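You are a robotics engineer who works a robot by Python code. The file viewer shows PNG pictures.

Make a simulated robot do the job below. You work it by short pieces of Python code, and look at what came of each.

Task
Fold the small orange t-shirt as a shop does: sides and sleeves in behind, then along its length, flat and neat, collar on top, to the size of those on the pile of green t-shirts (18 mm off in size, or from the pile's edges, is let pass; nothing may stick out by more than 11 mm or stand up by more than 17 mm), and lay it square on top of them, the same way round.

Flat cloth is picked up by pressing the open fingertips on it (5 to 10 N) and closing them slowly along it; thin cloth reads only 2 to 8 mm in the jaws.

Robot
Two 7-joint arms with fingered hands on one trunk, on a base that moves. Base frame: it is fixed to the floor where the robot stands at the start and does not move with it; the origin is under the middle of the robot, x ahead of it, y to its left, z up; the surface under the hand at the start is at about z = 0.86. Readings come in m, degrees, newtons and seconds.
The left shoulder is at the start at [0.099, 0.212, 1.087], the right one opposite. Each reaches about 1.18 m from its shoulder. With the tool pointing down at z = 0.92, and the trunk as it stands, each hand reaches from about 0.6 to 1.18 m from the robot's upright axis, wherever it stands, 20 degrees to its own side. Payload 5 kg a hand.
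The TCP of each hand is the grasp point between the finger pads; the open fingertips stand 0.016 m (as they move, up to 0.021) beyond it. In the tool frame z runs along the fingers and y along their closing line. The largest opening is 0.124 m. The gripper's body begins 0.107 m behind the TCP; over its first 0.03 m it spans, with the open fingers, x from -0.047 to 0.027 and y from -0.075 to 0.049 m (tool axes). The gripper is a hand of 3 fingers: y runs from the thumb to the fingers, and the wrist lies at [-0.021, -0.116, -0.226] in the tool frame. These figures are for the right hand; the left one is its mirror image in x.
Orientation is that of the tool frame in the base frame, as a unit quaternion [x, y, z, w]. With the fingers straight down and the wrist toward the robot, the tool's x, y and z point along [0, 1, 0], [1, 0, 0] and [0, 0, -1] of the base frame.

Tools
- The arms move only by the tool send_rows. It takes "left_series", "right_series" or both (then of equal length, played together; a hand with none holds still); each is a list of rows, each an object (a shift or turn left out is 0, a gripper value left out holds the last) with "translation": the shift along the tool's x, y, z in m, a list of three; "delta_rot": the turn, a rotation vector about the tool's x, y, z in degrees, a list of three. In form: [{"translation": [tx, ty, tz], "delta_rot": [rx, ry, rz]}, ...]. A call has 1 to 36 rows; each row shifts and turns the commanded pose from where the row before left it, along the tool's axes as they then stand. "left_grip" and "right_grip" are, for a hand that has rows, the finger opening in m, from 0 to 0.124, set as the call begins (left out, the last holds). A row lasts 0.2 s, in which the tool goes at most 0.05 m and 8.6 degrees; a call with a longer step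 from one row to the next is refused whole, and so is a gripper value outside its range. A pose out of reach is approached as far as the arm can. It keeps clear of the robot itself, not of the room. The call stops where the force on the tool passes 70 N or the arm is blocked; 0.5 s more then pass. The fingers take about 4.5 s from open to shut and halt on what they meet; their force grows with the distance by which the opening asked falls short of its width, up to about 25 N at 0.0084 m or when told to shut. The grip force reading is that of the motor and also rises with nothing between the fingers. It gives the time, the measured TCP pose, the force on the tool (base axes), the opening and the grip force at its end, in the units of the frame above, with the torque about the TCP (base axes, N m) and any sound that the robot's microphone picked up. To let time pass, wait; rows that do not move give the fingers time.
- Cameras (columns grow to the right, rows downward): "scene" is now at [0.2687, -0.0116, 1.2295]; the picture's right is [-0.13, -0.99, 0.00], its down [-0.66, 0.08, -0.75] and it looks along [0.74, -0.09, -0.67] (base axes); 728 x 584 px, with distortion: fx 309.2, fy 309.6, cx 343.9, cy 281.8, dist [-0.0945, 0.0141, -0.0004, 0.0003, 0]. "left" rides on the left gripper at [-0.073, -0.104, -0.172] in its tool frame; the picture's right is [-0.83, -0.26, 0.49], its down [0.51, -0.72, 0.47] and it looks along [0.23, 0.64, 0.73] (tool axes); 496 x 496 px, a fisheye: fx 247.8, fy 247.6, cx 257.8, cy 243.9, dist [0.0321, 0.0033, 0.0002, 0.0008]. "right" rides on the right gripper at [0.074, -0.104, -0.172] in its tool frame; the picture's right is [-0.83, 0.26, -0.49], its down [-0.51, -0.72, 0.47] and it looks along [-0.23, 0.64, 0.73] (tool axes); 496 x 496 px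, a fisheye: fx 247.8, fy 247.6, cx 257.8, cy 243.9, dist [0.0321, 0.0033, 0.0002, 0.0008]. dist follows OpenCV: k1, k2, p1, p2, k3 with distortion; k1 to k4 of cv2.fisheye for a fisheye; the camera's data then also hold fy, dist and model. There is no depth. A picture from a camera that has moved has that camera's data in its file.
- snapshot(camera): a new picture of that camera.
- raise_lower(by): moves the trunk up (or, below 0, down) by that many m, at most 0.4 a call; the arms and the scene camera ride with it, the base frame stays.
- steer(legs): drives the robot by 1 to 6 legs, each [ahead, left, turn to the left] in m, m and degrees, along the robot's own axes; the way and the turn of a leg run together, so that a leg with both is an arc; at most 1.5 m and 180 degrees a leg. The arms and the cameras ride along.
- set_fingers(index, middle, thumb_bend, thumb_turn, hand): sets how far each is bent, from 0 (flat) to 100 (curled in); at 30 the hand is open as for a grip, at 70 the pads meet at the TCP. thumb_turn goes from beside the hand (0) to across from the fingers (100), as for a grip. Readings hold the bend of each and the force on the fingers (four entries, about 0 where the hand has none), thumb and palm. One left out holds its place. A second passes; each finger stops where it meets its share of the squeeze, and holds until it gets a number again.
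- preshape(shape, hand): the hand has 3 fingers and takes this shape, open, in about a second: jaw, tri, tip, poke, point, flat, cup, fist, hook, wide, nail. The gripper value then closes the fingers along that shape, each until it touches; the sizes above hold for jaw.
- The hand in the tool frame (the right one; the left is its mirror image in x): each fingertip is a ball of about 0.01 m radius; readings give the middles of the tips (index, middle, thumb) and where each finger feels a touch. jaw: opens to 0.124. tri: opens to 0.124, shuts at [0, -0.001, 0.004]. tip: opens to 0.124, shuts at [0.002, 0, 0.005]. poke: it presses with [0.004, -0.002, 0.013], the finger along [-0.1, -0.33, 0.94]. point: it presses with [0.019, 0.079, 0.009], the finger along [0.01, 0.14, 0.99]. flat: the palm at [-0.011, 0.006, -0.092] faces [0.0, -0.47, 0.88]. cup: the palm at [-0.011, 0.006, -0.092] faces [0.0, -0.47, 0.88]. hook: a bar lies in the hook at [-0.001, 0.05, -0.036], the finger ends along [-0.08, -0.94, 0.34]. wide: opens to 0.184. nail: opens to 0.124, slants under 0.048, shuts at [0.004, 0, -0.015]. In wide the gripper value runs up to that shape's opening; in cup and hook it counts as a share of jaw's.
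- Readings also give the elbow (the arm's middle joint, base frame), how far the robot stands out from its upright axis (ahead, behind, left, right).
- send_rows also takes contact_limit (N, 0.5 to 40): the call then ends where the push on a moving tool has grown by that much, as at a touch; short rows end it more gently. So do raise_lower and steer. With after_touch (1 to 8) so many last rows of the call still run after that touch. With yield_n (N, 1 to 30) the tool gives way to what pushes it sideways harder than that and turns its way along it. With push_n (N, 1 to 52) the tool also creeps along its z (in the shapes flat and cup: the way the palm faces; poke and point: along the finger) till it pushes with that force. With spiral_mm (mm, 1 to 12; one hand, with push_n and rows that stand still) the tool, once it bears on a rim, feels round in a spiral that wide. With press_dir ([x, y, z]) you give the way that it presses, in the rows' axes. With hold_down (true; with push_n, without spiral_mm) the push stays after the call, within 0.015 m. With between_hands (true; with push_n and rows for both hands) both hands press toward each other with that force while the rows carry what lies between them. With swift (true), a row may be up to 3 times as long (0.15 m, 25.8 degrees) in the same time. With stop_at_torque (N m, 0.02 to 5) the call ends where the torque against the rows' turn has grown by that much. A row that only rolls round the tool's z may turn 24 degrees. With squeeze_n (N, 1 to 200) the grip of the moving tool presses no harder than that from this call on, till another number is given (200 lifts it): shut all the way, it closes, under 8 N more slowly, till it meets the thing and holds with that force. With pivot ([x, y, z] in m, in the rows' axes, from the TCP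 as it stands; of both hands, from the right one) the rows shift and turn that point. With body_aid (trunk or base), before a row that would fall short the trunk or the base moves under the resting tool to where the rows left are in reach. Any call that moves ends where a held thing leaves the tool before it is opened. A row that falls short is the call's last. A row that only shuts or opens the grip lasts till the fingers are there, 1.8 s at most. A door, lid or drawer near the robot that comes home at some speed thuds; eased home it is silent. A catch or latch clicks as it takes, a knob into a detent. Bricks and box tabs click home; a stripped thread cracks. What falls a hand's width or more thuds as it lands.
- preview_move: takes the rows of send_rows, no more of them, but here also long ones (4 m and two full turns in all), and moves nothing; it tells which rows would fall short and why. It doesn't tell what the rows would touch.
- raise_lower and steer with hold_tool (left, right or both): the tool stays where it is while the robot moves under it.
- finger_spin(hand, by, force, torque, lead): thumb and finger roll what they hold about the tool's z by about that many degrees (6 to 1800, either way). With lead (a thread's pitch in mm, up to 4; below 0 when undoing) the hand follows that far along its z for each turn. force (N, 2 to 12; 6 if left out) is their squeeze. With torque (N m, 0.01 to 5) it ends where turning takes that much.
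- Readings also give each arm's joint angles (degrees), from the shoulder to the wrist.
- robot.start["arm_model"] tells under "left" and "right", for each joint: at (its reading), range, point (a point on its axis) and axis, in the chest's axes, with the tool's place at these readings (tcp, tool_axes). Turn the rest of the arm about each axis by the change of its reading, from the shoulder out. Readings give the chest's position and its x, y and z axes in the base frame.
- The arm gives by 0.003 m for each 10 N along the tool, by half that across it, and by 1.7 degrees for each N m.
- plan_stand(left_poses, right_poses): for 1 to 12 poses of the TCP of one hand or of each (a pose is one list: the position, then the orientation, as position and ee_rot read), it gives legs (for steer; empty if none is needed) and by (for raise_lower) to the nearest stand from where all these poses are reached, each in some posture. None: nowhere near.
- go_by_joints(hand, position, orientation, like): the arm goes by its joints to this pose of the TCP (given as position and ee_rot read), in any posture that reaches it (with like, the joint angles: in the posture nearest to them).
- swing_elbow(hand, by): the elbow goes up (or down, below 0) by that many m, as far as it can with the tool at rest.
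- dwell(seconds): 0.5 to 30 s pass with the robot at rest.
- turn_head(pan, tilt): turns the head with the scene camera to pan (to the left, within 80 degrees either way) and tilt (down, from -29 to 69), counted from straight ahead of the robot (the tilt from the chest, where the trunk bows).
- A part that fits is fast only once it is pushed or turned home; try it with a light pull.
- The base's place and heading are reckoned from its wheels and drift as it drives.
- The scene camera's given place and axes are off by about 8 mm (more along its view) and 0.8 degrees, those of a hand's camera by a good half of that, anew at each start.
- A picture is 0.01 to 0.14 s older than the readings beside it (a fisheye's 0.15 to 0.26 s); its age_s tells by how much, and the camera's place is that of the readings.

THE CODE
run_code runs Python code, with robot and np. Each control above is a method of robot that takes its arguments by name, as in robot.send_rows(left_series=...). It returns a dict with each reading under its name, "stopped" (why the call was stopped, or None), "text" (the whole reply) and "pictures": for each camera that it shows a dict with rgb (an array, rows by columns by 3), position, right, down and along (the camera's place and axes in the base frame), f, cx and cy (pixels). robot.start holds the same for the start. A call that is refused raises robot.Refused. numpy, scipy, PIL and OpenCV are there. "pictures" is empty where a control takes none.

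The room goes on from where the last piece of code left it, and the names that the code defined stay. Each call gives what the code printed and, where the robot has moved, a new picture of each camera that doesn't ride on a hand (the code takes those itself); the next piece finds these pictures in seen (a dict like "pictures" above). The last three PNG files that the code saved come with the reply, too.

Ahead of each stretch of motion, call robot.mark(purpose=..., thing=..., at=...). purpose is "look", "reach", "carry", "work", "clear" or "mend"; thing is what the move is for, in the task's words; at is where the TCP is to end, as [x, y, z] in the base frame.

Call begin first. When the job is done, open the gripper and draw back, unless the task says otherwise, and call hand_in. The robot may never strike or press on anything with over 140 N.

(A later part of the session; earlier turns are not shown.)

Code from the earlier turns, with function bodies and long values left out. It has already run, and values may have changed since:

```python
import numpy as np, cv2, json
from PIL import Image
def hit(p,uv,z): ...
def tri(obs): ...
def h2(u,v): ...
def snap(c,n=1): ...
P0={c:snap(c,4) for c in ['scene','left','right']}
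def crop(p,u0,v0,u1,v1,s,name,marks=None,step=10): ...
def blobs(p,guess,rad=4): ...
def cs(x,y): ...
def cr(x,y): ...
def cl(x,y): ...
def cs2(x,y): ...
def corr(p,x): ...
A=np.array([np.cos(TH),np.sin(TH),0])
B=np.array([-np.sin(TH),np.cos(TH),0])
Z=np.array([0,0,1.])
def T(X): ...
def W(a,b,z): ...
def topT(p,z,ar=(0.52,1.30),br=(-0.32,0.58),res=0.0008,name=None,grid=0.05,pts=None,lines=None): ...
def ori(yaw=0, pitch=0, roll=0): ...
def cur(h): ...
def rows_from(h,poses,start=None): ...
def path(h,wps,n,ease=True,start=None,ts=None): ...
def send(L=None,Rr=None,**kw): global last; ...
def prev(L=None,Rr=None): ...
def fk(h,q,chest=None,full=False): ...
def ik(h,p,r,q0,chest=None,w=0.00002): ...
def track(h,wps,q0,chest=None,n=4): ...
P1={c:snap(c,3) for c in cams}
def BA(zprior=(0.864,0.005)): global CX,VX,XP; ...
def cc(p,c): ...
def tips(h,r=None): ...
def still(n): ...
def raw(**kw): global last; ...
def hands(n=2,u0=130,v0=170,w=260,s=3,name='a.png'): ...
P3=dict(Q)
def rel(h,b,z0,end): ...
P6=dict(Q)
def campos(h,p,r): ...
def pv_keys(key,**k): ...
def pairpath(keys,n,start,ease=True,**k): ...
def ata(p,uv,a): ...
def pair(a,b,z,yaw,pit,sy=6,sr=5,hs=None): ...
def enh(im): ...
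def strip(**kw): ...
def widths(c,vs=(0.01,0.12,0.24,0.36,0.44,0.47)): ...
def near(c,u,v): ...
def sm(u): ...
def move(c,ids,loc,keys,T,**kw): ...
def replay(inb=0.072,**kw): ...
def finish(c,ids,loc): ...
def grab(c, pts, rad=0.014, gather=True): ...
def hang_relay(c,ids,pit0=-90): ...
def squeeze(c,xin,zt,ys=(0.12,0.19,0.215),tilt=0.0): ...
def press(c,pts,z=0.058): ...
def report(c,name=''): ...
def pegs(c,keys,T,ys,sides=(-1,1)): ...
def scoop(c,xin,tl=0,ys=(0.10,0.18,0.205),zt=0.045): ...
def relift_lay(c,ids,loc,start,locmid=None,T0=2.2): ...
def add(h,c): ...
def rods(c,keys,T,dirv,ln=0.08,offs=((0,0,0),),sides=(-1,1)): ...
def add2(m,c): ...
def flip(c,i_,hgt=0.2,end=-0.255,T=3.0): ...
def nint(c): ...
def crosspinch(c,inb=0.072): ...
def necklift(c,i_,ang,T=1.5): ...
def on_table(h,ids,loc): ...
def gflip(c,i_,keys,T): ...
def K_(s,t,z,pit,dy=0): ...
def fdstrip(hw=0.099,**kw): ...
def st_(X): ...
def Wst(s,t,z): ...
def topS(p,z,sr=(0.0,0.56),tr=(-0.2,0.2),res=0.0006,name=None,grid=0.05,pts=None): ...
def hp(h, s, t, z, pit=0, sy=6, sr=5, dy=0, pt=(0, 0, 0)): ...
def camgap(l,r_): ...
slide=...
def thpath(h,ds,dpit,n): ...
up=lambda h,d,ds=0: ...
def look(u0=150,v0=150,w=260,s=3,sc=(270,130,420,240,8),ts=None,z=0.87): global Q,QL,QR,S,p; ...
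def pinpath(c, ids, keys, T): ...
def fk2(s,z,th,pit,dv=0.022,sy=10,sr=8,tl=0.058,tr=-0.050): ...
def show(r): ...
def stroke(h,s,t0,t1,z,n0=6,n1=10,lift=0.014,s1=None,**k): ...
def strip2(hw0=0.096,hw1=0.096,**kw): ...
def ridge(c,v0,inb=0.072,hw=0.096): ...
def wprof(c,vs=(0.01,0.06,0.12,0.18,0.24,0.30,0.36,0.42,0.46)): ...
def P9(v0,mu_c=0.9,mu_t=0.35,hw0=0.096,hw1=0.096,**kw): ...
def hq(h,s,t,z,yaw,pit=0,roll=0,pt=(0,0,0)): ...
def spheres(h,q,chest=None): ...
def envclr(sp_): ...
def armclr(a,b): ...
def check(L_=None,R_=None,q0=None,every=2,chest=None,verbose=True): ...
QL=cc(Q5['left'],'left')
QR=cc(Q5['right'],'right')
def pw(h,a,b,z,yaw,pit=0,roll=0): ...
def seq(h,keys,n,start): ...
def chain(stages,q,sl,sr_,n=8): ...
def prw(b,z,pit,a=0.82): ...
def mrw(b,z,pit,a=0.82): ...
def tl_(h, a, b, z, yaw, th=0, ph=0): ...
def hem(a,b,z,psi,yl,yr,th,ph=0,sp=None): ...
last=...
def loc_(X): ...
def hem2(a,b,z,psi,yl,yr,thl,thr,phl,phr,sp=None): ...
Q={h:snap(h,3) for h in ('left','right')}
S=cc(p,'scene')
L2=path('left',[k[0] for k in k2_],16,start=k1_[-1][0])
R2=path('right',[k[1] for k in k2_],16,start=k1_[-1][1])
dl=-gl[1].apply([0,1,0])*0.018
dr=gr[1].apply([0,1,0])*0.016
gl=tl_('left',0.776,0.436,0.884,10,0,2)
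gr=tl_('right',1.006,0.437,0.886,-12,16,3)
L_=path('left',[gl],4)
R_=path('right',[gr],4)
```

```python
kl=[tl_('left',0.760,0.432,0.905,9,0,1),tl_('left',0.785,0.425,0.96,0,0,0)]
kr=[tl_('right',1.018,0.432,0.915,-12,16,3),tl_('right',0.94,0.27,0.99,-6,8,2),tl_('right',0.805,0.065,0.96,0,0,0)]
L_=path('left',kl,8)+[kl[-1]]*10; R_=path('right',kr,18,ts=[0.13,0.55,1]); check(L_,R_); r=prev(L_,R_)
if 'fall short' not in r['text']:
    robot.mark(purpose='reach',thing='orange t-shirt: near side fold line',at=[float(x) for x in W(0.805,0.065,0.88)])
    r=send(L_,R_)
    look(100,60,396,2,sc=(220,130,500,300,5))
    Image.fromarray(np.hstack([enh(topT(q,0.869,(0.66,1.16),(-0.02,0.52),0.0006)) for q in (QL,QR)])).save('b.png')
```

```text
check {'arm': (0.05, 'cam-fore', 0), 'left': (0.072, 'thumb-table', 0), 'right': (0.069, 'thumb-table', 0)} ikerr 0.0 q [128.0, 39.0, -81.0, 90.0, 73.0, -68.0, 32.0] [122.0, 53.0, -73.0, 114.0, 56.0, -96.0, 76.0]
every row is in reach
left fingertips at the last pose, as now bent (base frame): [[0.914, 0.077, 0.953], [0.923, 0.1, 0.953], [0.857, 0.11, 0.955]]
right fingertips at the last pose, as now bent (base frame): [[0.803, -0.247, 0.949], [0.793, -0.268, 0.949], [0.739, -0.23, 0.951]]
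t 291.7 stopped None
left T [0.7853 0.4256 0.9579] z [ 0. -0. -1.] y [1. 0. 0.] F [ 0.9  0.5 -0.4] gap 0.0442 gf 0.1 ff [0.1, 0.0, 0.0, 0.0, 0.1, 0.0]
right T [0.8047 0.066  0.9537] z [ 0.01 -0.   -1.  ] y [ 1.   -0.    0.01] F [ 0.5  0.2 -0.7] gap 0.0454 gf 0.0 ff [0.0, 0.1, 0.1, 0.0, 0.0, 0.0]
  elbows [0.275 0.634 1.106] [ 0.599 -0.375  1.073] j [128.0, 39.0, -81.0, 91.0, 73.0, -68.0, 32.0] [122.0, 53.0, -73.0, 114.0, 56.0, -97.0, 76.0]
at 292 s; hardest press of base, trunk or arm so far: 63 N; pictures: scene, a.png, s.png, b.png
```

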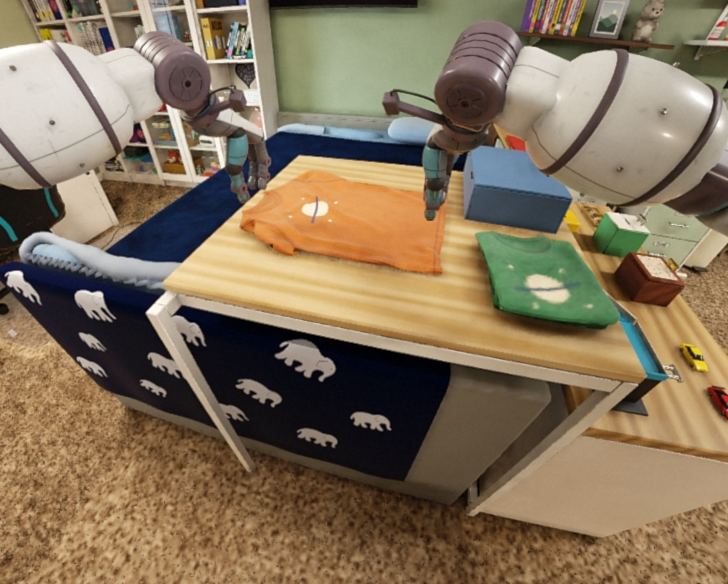

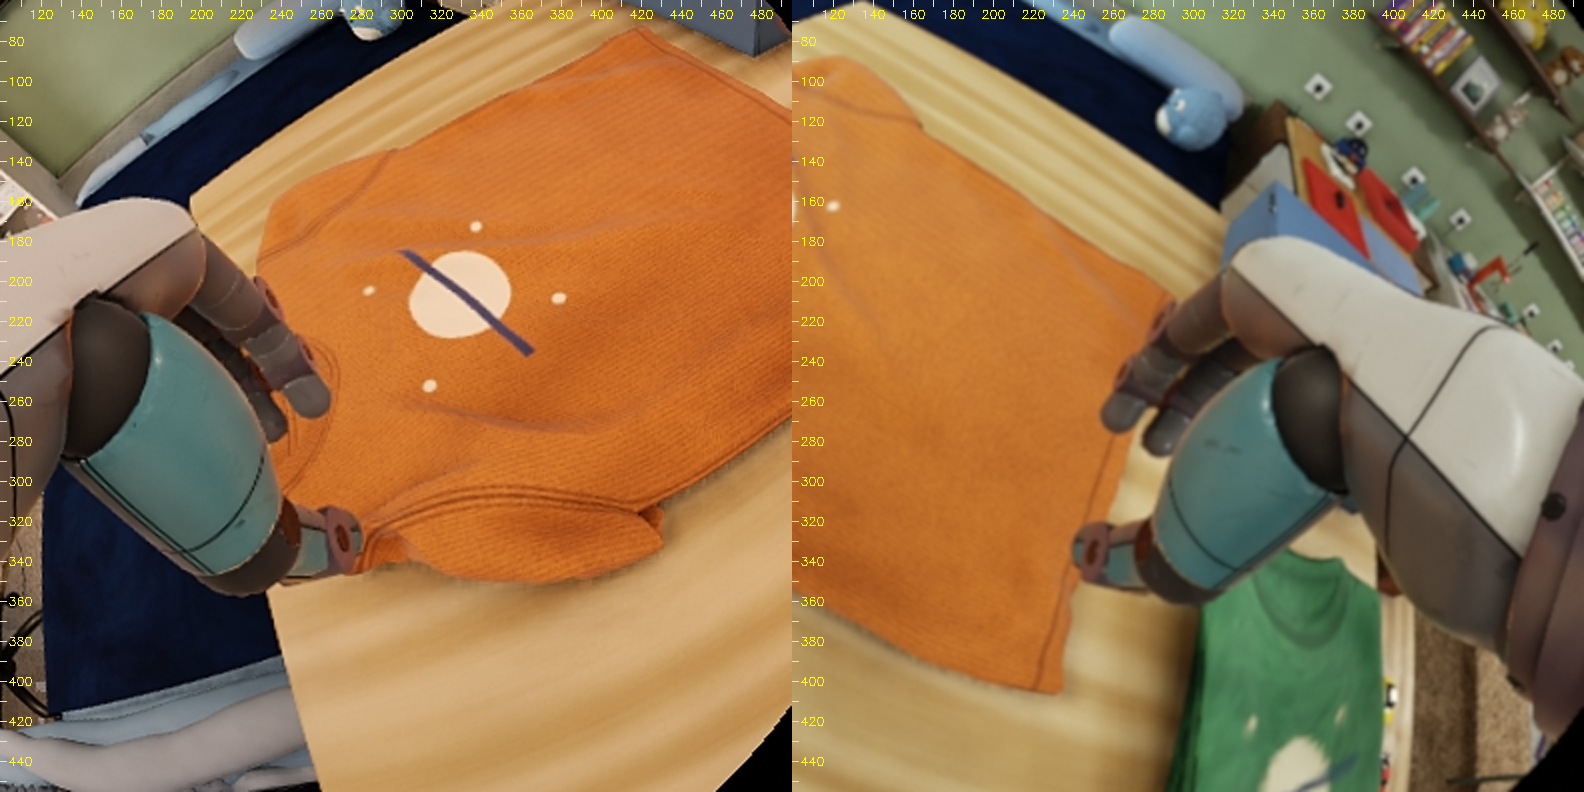

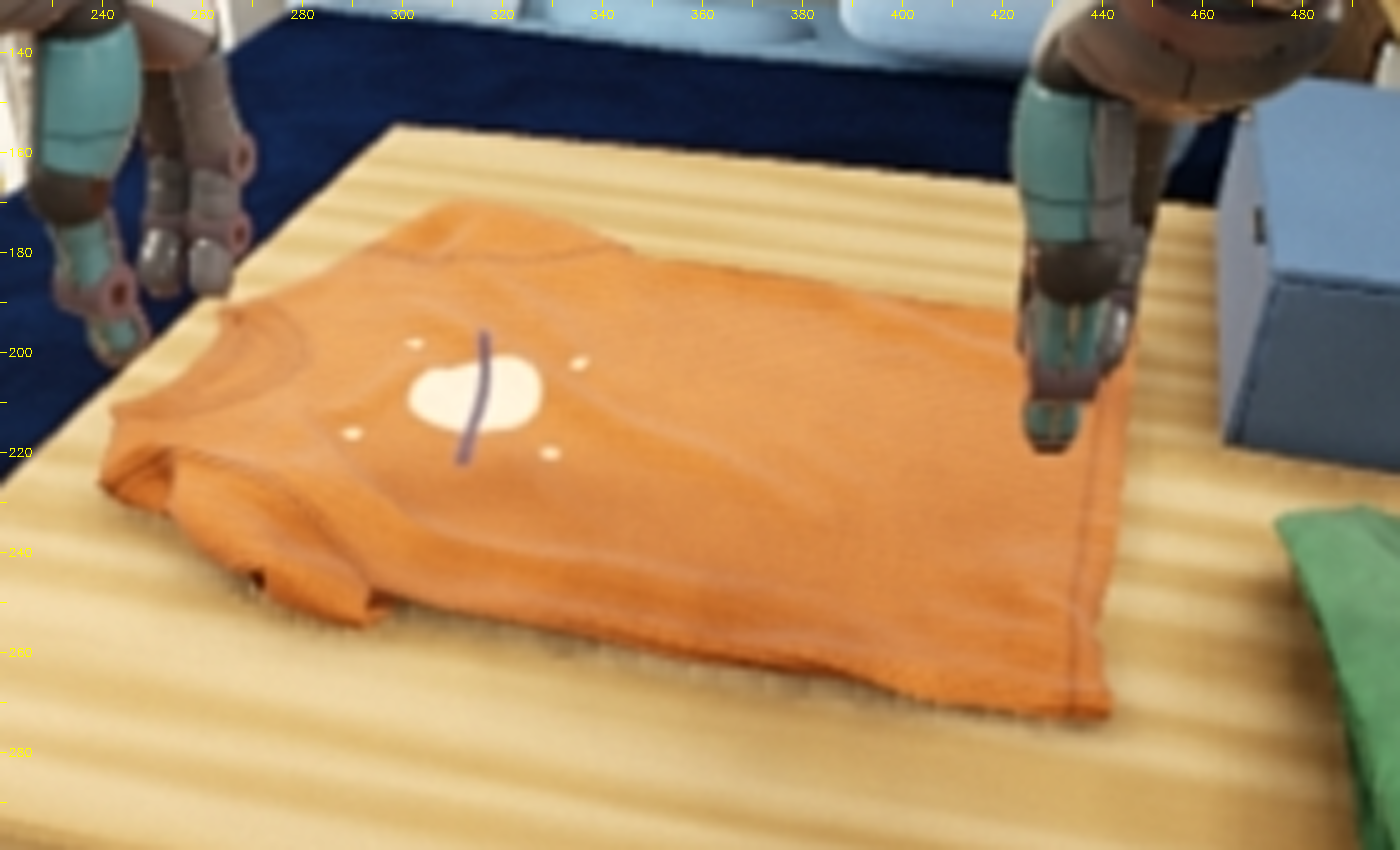

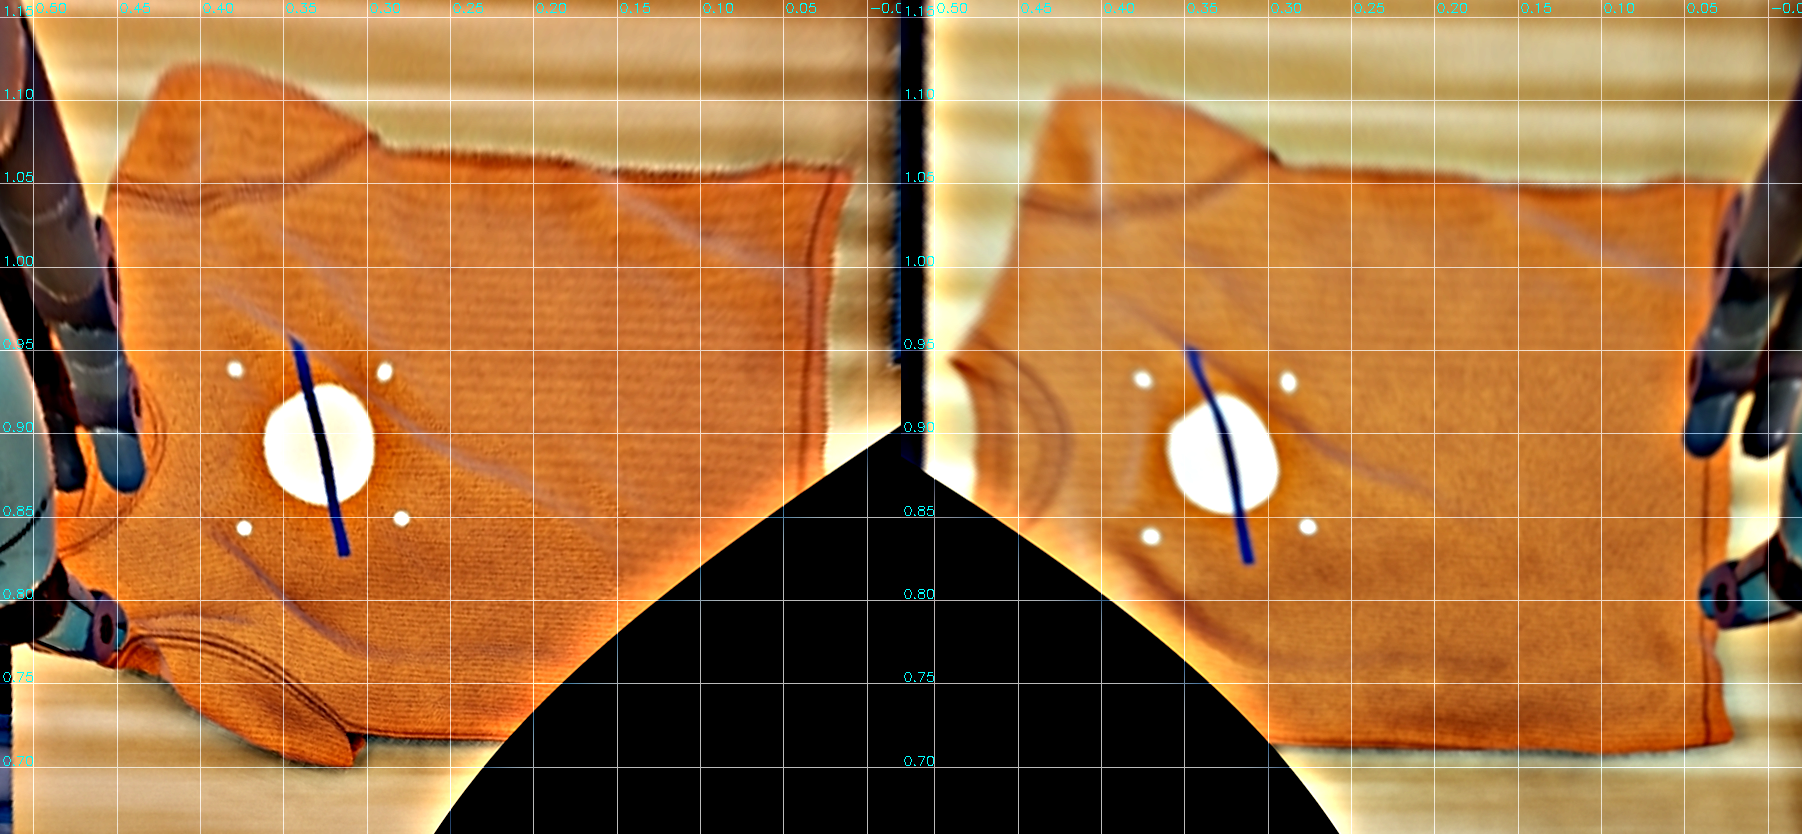

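```python
QL=cc(snap('left',5),'left'); S=cc(snap('scene',6),'scene')
crop(QL,250,270,450,380,8,'a.png'); crop(S,230,195,320,265,14,'s.png')
for uvl,uvs in [((419,313),(293,249)),((430,331),(292,255)),((300,318),(256,220)),((345,305),(273,228))]:
    X,e=tri([(QL,uvl),(S,uvs)]); print(T(X).round(3),e)
```

```text
[0.72  0.313 0.869] [array([-1.5,  3.5]), array([ 1.6, -0.7])]
[0.702 0.31  0.867] [array([-0.5,  1.1]), array([ 0.5, -0.2])]
[0.768 0.416 0.894] [array([-1.5,  2.3]), array([ 1.2, -0.2])]
[0.76  0.373 0.886] [array([-1.8,  3.5]), array([ 1.7, -0.6])]
at 292 s; hardest press of base, trunk or arm so far: 63 N; pictures: a.png, s.png
```

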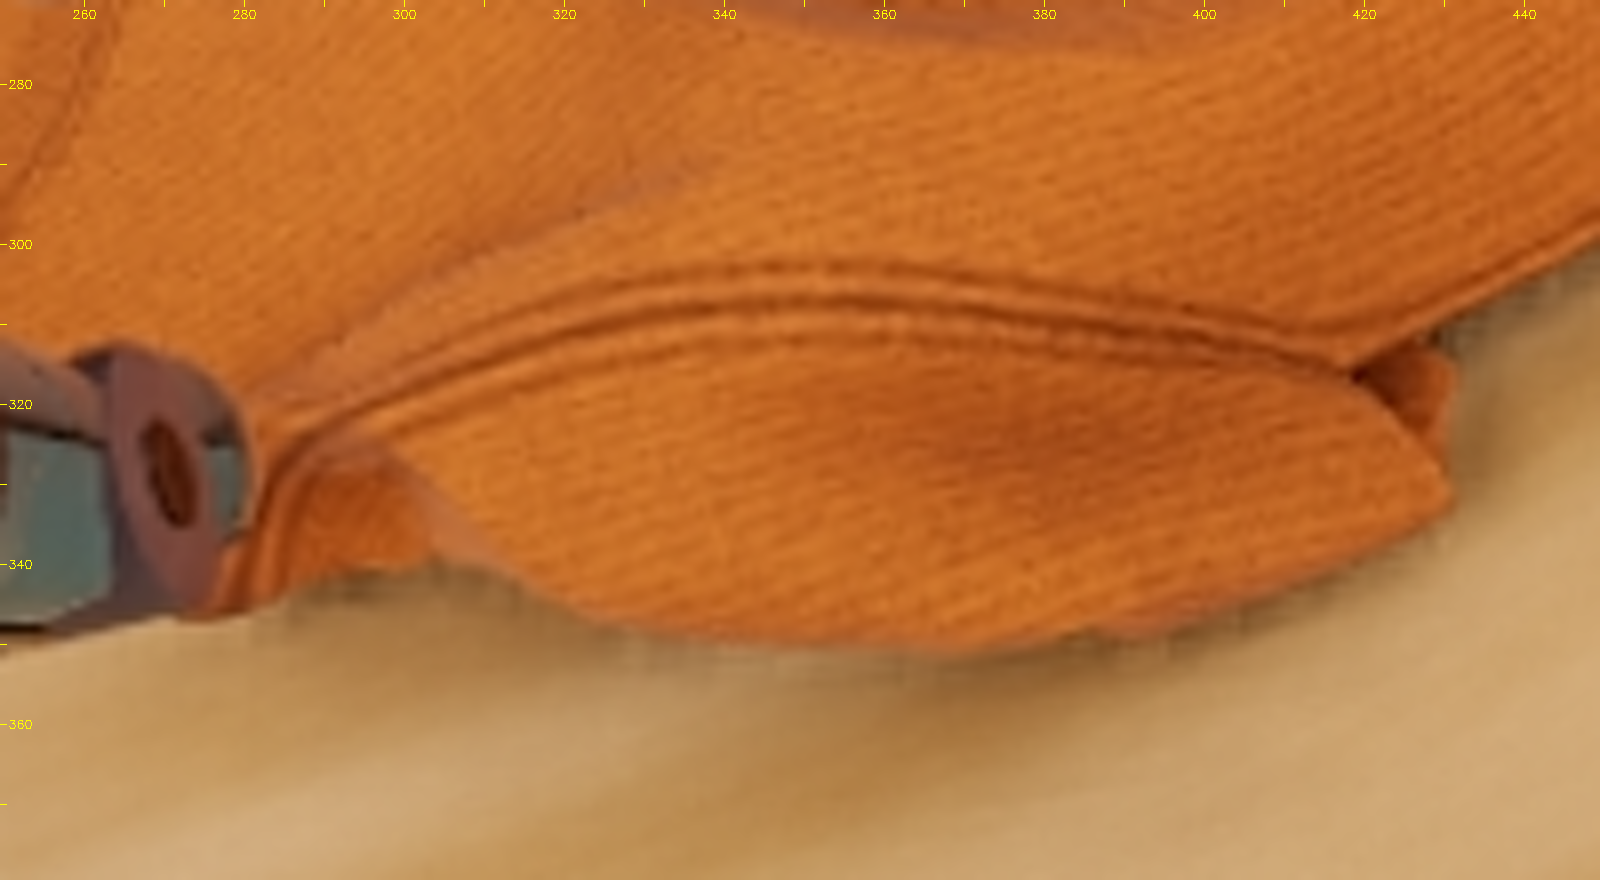

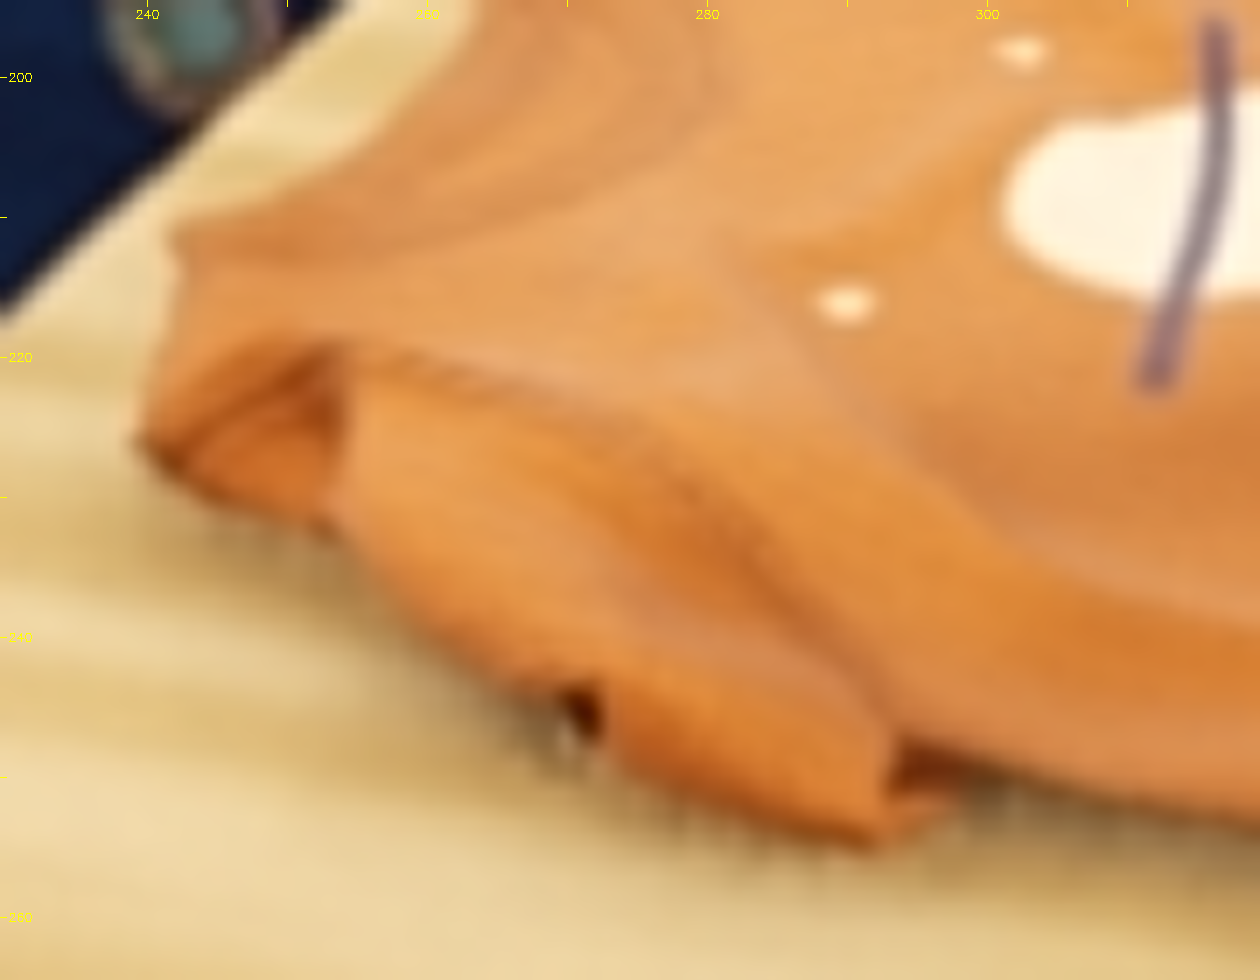

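```python
def thumb_pose(h,a,b,z,yaw,pit,roll=0,k=2):
    o=ori(yaw,pit,roll); return (W(a,b,z)-o.apply(np.array(last[h+'_fingertips'])[k]),o)
g0=thumb_pose('left',0.750,0.398,0.915,-8,20); g1=thumb_pose('left',0.747,0.396,0.882,-10,22)
L_=path('left',[g0,g1],8); dv=-0.034*A+0.012*B
check(L_+[(g1[0]+dv,g1[1])],None); r=prev(L_+[(g1[0]+dv,g1[1])])
if 'fall short' not in r['text']:
    robot.mark(purpose='mend',thing='orange t-shirt: draw the near sleeve out from under the shoulder',at=[float(x) for x in g1[0]+dv])
    r=send(L_,None)
    r=raw(left_series=slide('left',dv,7,3),push_n=3)
    print(T(tips('left')).round(4))
    look(160,160,336,2,sc=(220,180,340,290,9))
```

```text
check {'arm': (0.165, 'cam-cam', 2), 'left': (0.059, 'thumb-table', 8), 'right': (0.128, 'elbow-pile', 0)} ikerr 0.0 q [115.0, 51.0, -79.0, 110.0, 52.0, -43.0, 38.0] [122.0, 53.0, -73.0, 114.0, 56.0, -97.0, 76.0]
every row is in reach
left fingertips at the last pose, as now bent (base frame): [[0.861, 0.069, 0.904], [0.874, 0.09, 0.904], [0.815, 0.108, 0.882]]
t 293.6 stopped None
left T [0.7764 0.3908 0.8961] z [ 0.36 -0.06 -0.93] y [ 0.92 -0.16  0.37] F [0.3 0.1 0.9] gap 0.0442 gf 0.2 ff [0.1, 0.0, 0.1, 0.0, 0.1, 0.0]
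right T [0.805  0.0661 0.9529] z [ 0. -0. -1.] y [ 1.   -0.01  0.  ] F [ 0.2  0.2 -0.6] gap 0.0454 gf 0.2 ff [0.0, 0.0, 0.0, 0.0, 0.0, 0.0]
  elbows [0.21  0.667 1.033] [ 0.599 -0.375  1.074] j [116.0, 47.0, -80.0, 105.0, 52.0, -43.0, 38.0] [122.0, 53.0, -73.0, 114.0, 56.0, -97.0, 76.0]
t 296.3 stopped None
left T [0.7457 0.4015 0.8934] z [ 0.37 -0.06 -0.93] y [ 0.91 -0.16  0.37] F [ 3.8 -0.9  9.7] gap 0.0422 gf 0.2 ff [0.0, 0.1, 0.1, 0.1, 0.0, 0.0]
right T [0.8042 0.0654 0.9535] z [ 0. -0. -1.] y [ 1.   -0.01  0.  ] F [ 0.4  0.2 -0.7] gap 0.0454 gf 0.1 ff [0.0, 0.0, 0.1, 0.1, 0.0, 0.1]
  elbows [0.18  0.679 1.031] [ 0.599 -0.375  1.074] j [115.0, 51.0, -79.0, 109.0, 52.0, -43.0, 38.0] [122.0, 53.0, -73.0, 114.0, 56.0, -97.0, 76.0]
[[0.7741 0.3875 0.9011]
 [0.7784 0.4118 0.9001]
 [0.7191 0.4061 0.8791]]
at 296 s; hardest press of base, trunk or arm so far: 63 N; pictures: scene, a.png, s.png
```

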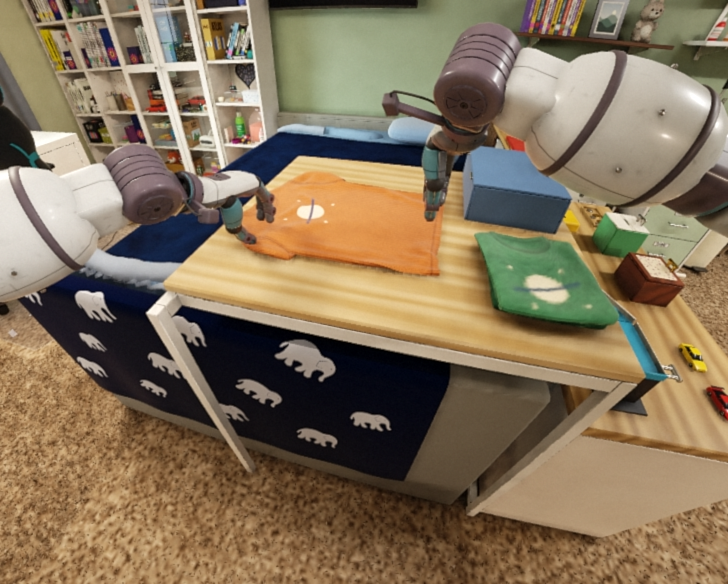

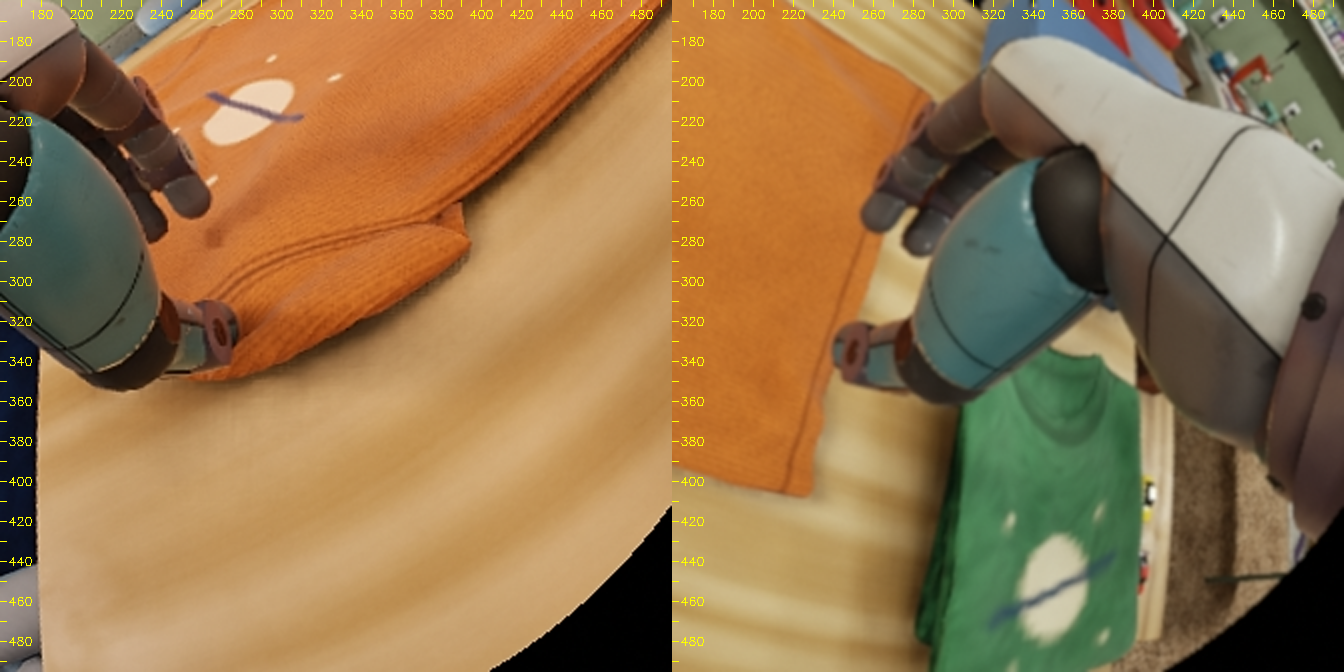

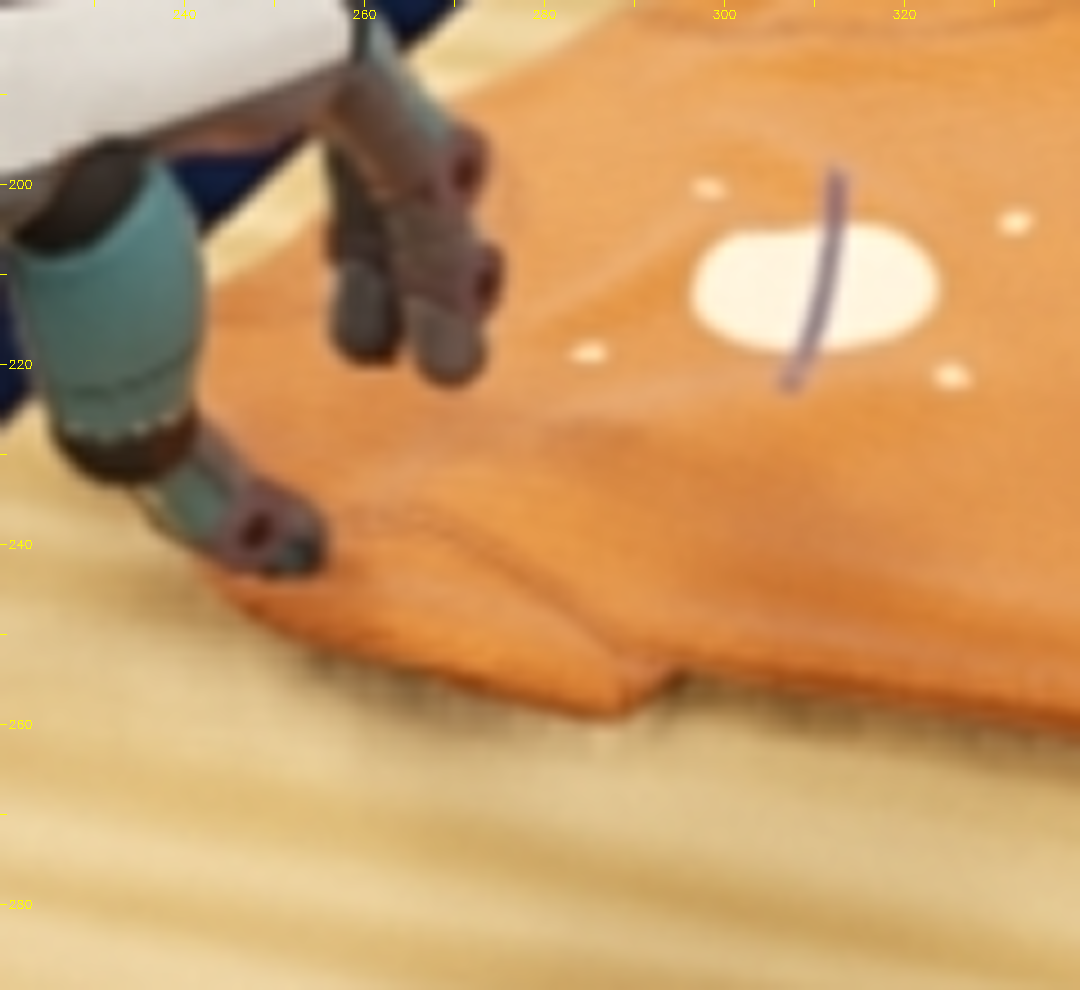

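```python
c0=cur('left')
L_=path('left',[(c0[0]+Z*0.018,c0[1]),pw('left',0.775,0.43,0.935,-3,6),pw('left',0.795,0.44,0.925,0,0)],9); R_=path('right',[pw('right',0.795,0.072,0.925,0,0)],9)
check(L_,R_)
robot.mark(purpose='reach',thing='orange t-shirt: near side fold line',at=[float(x) for x in W(0.795,0.44,0.88)])
r=send(L_,R_,left_grip=0.042,right_grip=0.042)
look(100,60,396,2,sc=(220,130,500,300,5))
pts=np.vstack([T(tips(h)) for h in Q])
Image.fromarray(np.hstack([enh(topT(q,0.868,(0.66,1.16),(-0.02,0.52),0.0006,pts=pts)) for q in (QL,QR)])).save('b.png')
```

```text
check {'arm': (0.176, 'cam-cam', 8), 'left': (0.069, 'thumb-table', 0), 'right': (0.105, 'thumb-table', 8)} ikerr 0.0 q [125.0, 39.0, -81.0, 89.0, 71.0, -66.0, 30.0] [119.0, 53.0, -74.0, 115.0, 54.0, -95.0, 78.0]
t 298.6 stopped None
left T [0.7952 0.4403 0.92  ] z [-0. -0. -1.] y [ 1.   -0.01 -0.  ] F [ 0.5  0.5 -0.3] gap 0.0416 gf 0.0 ff [0.0, 0.0, 0.0, 0.0, 0.1, 0.1]
right T [0.7957 0.0731 0.9211] z [-0.    0.01 -1.  ] y [ 1.  0. -0.] F [ 0.5  0.1 -0.4] gap 0.0435 gf 0.1 ff [0.1, 0.0, 0.1, 0.0, 0.0, 0.0]
  elbows [0.276 0.634 1.085] [ 0.598 -0.376  1.057] j [126.0, 39.0, -82.0, 89.0, 72.0, -65.0, 30.0] [119.0, 53.0, -73.0, 116.0, 54.0, -95.0, 78.0]
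at 299 s; hardest press of base, trunk or arm so far: 63 N; pictures: scene, a.png, s.png, b.png
```

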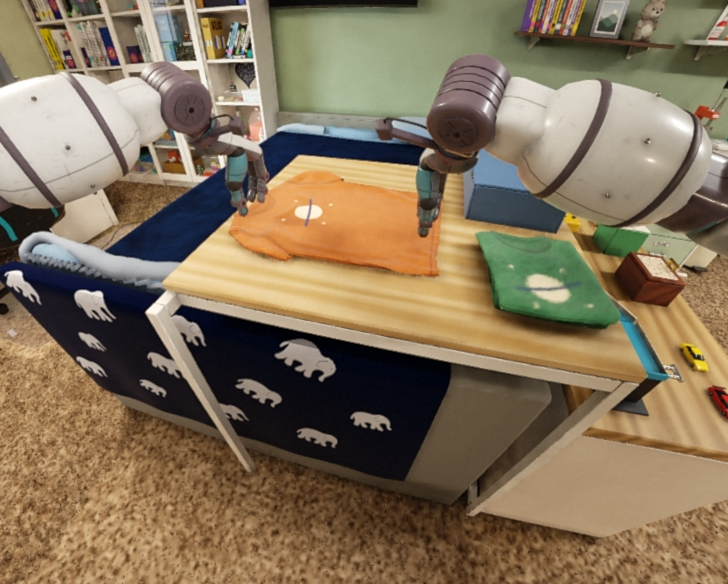

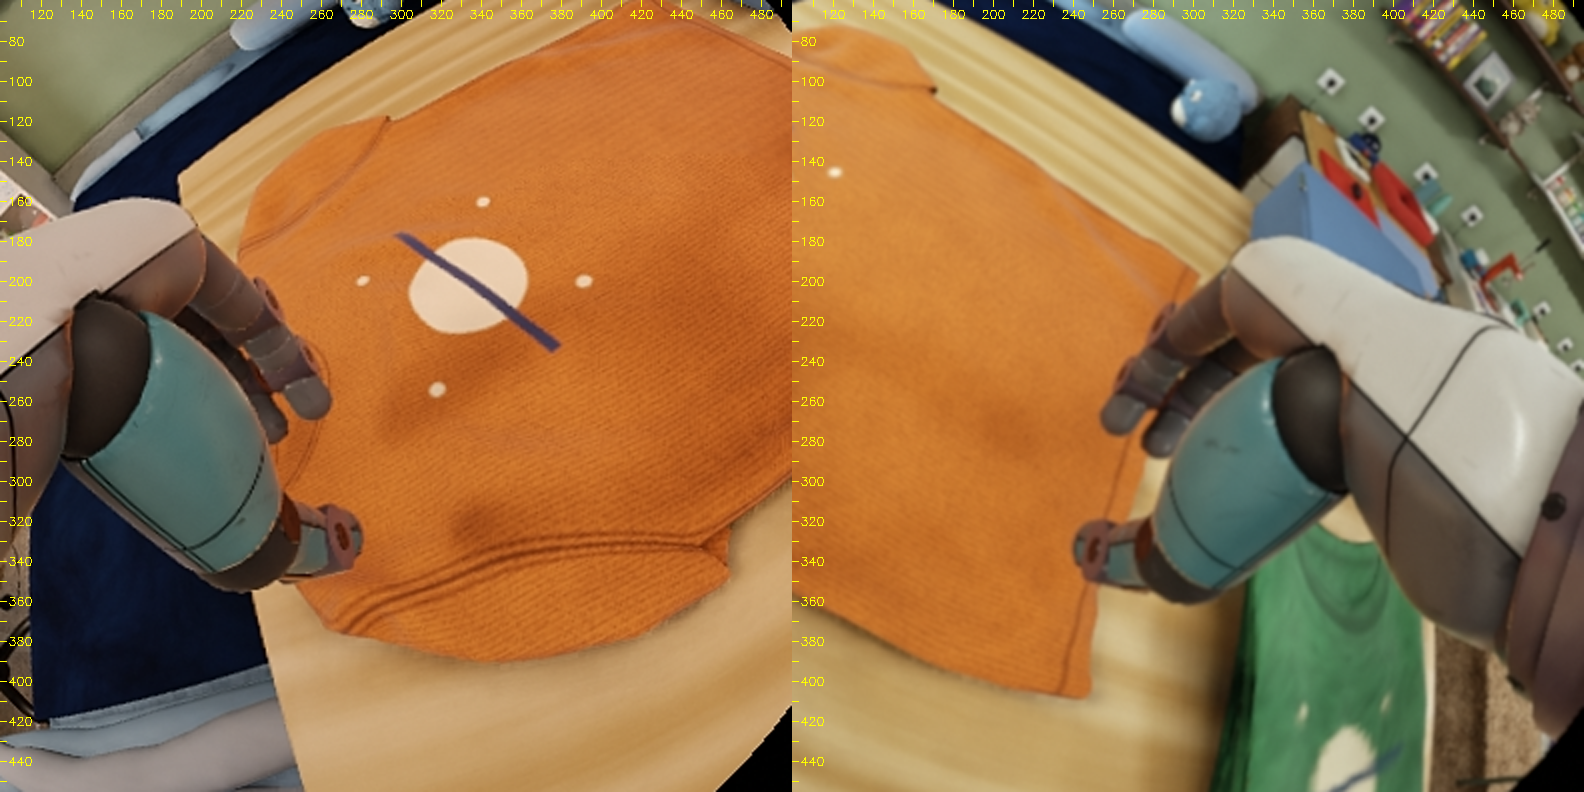

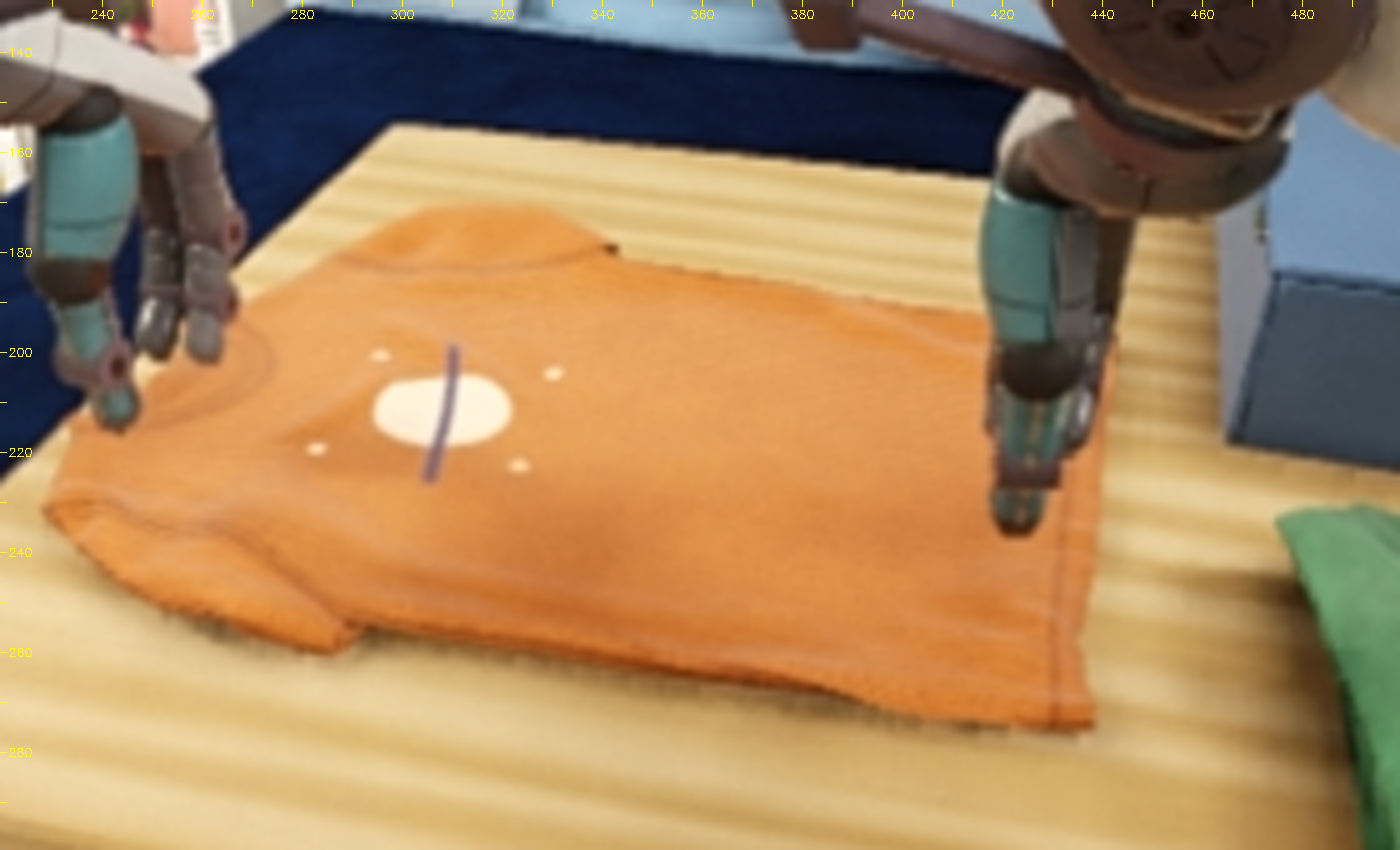

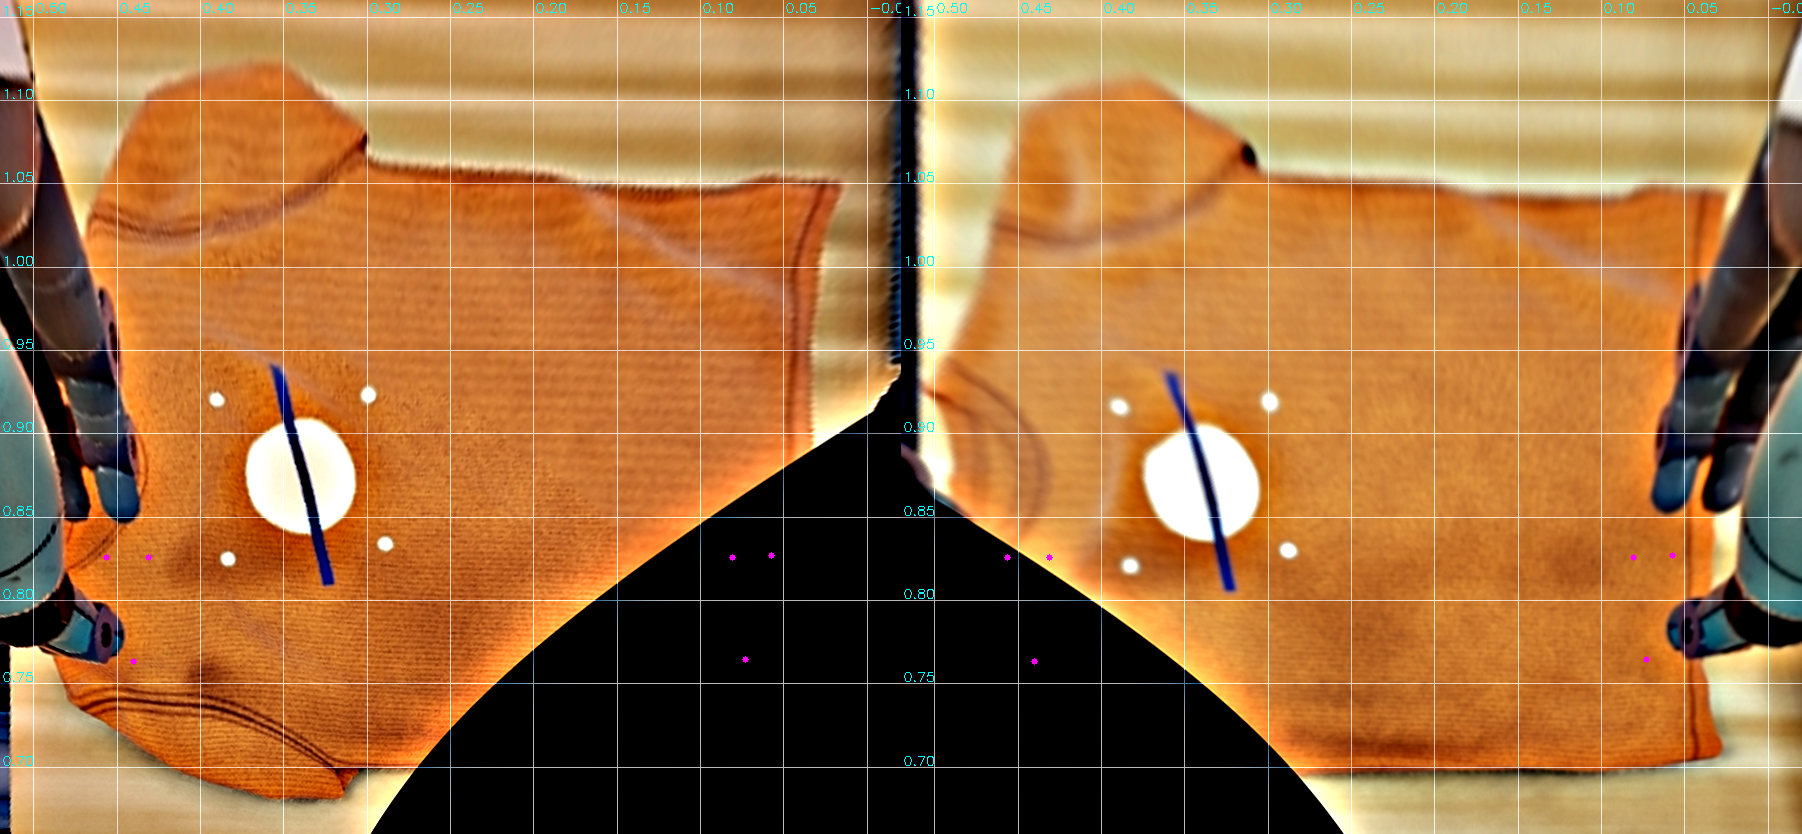

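```python
ims=[topT(cc(PP['scene'],'scene'),z_,(0.66,1.14),(-0.04,0.53),0.0009,grid=0.05) for PP,z_ in ((P0,0.867),(P3,0.870),(P6,0.874))]
ims2=[topT(cc(PP['left'],'left'),z_,(0.66,1.14),(-0.04,0.53),0.0009,grid=0.05) for PP,z_ in ((P1,0.867),(P3,0.870),(P6,0.874))]
Image.fromarray(np.vstack([np.hstack(ims),np.hstack(ims2)])).save('b.png')
Image.fromarray(np.vstack([crop(P3['scene'],220,175,470,285,6,None),crop(P6['scene'],220,175,470,285,6,None)])).save('a.png')
```

```text
at 299 s; hardest press of base, trunk or arm so far: 63 N; pictures: b.png, a.png
```

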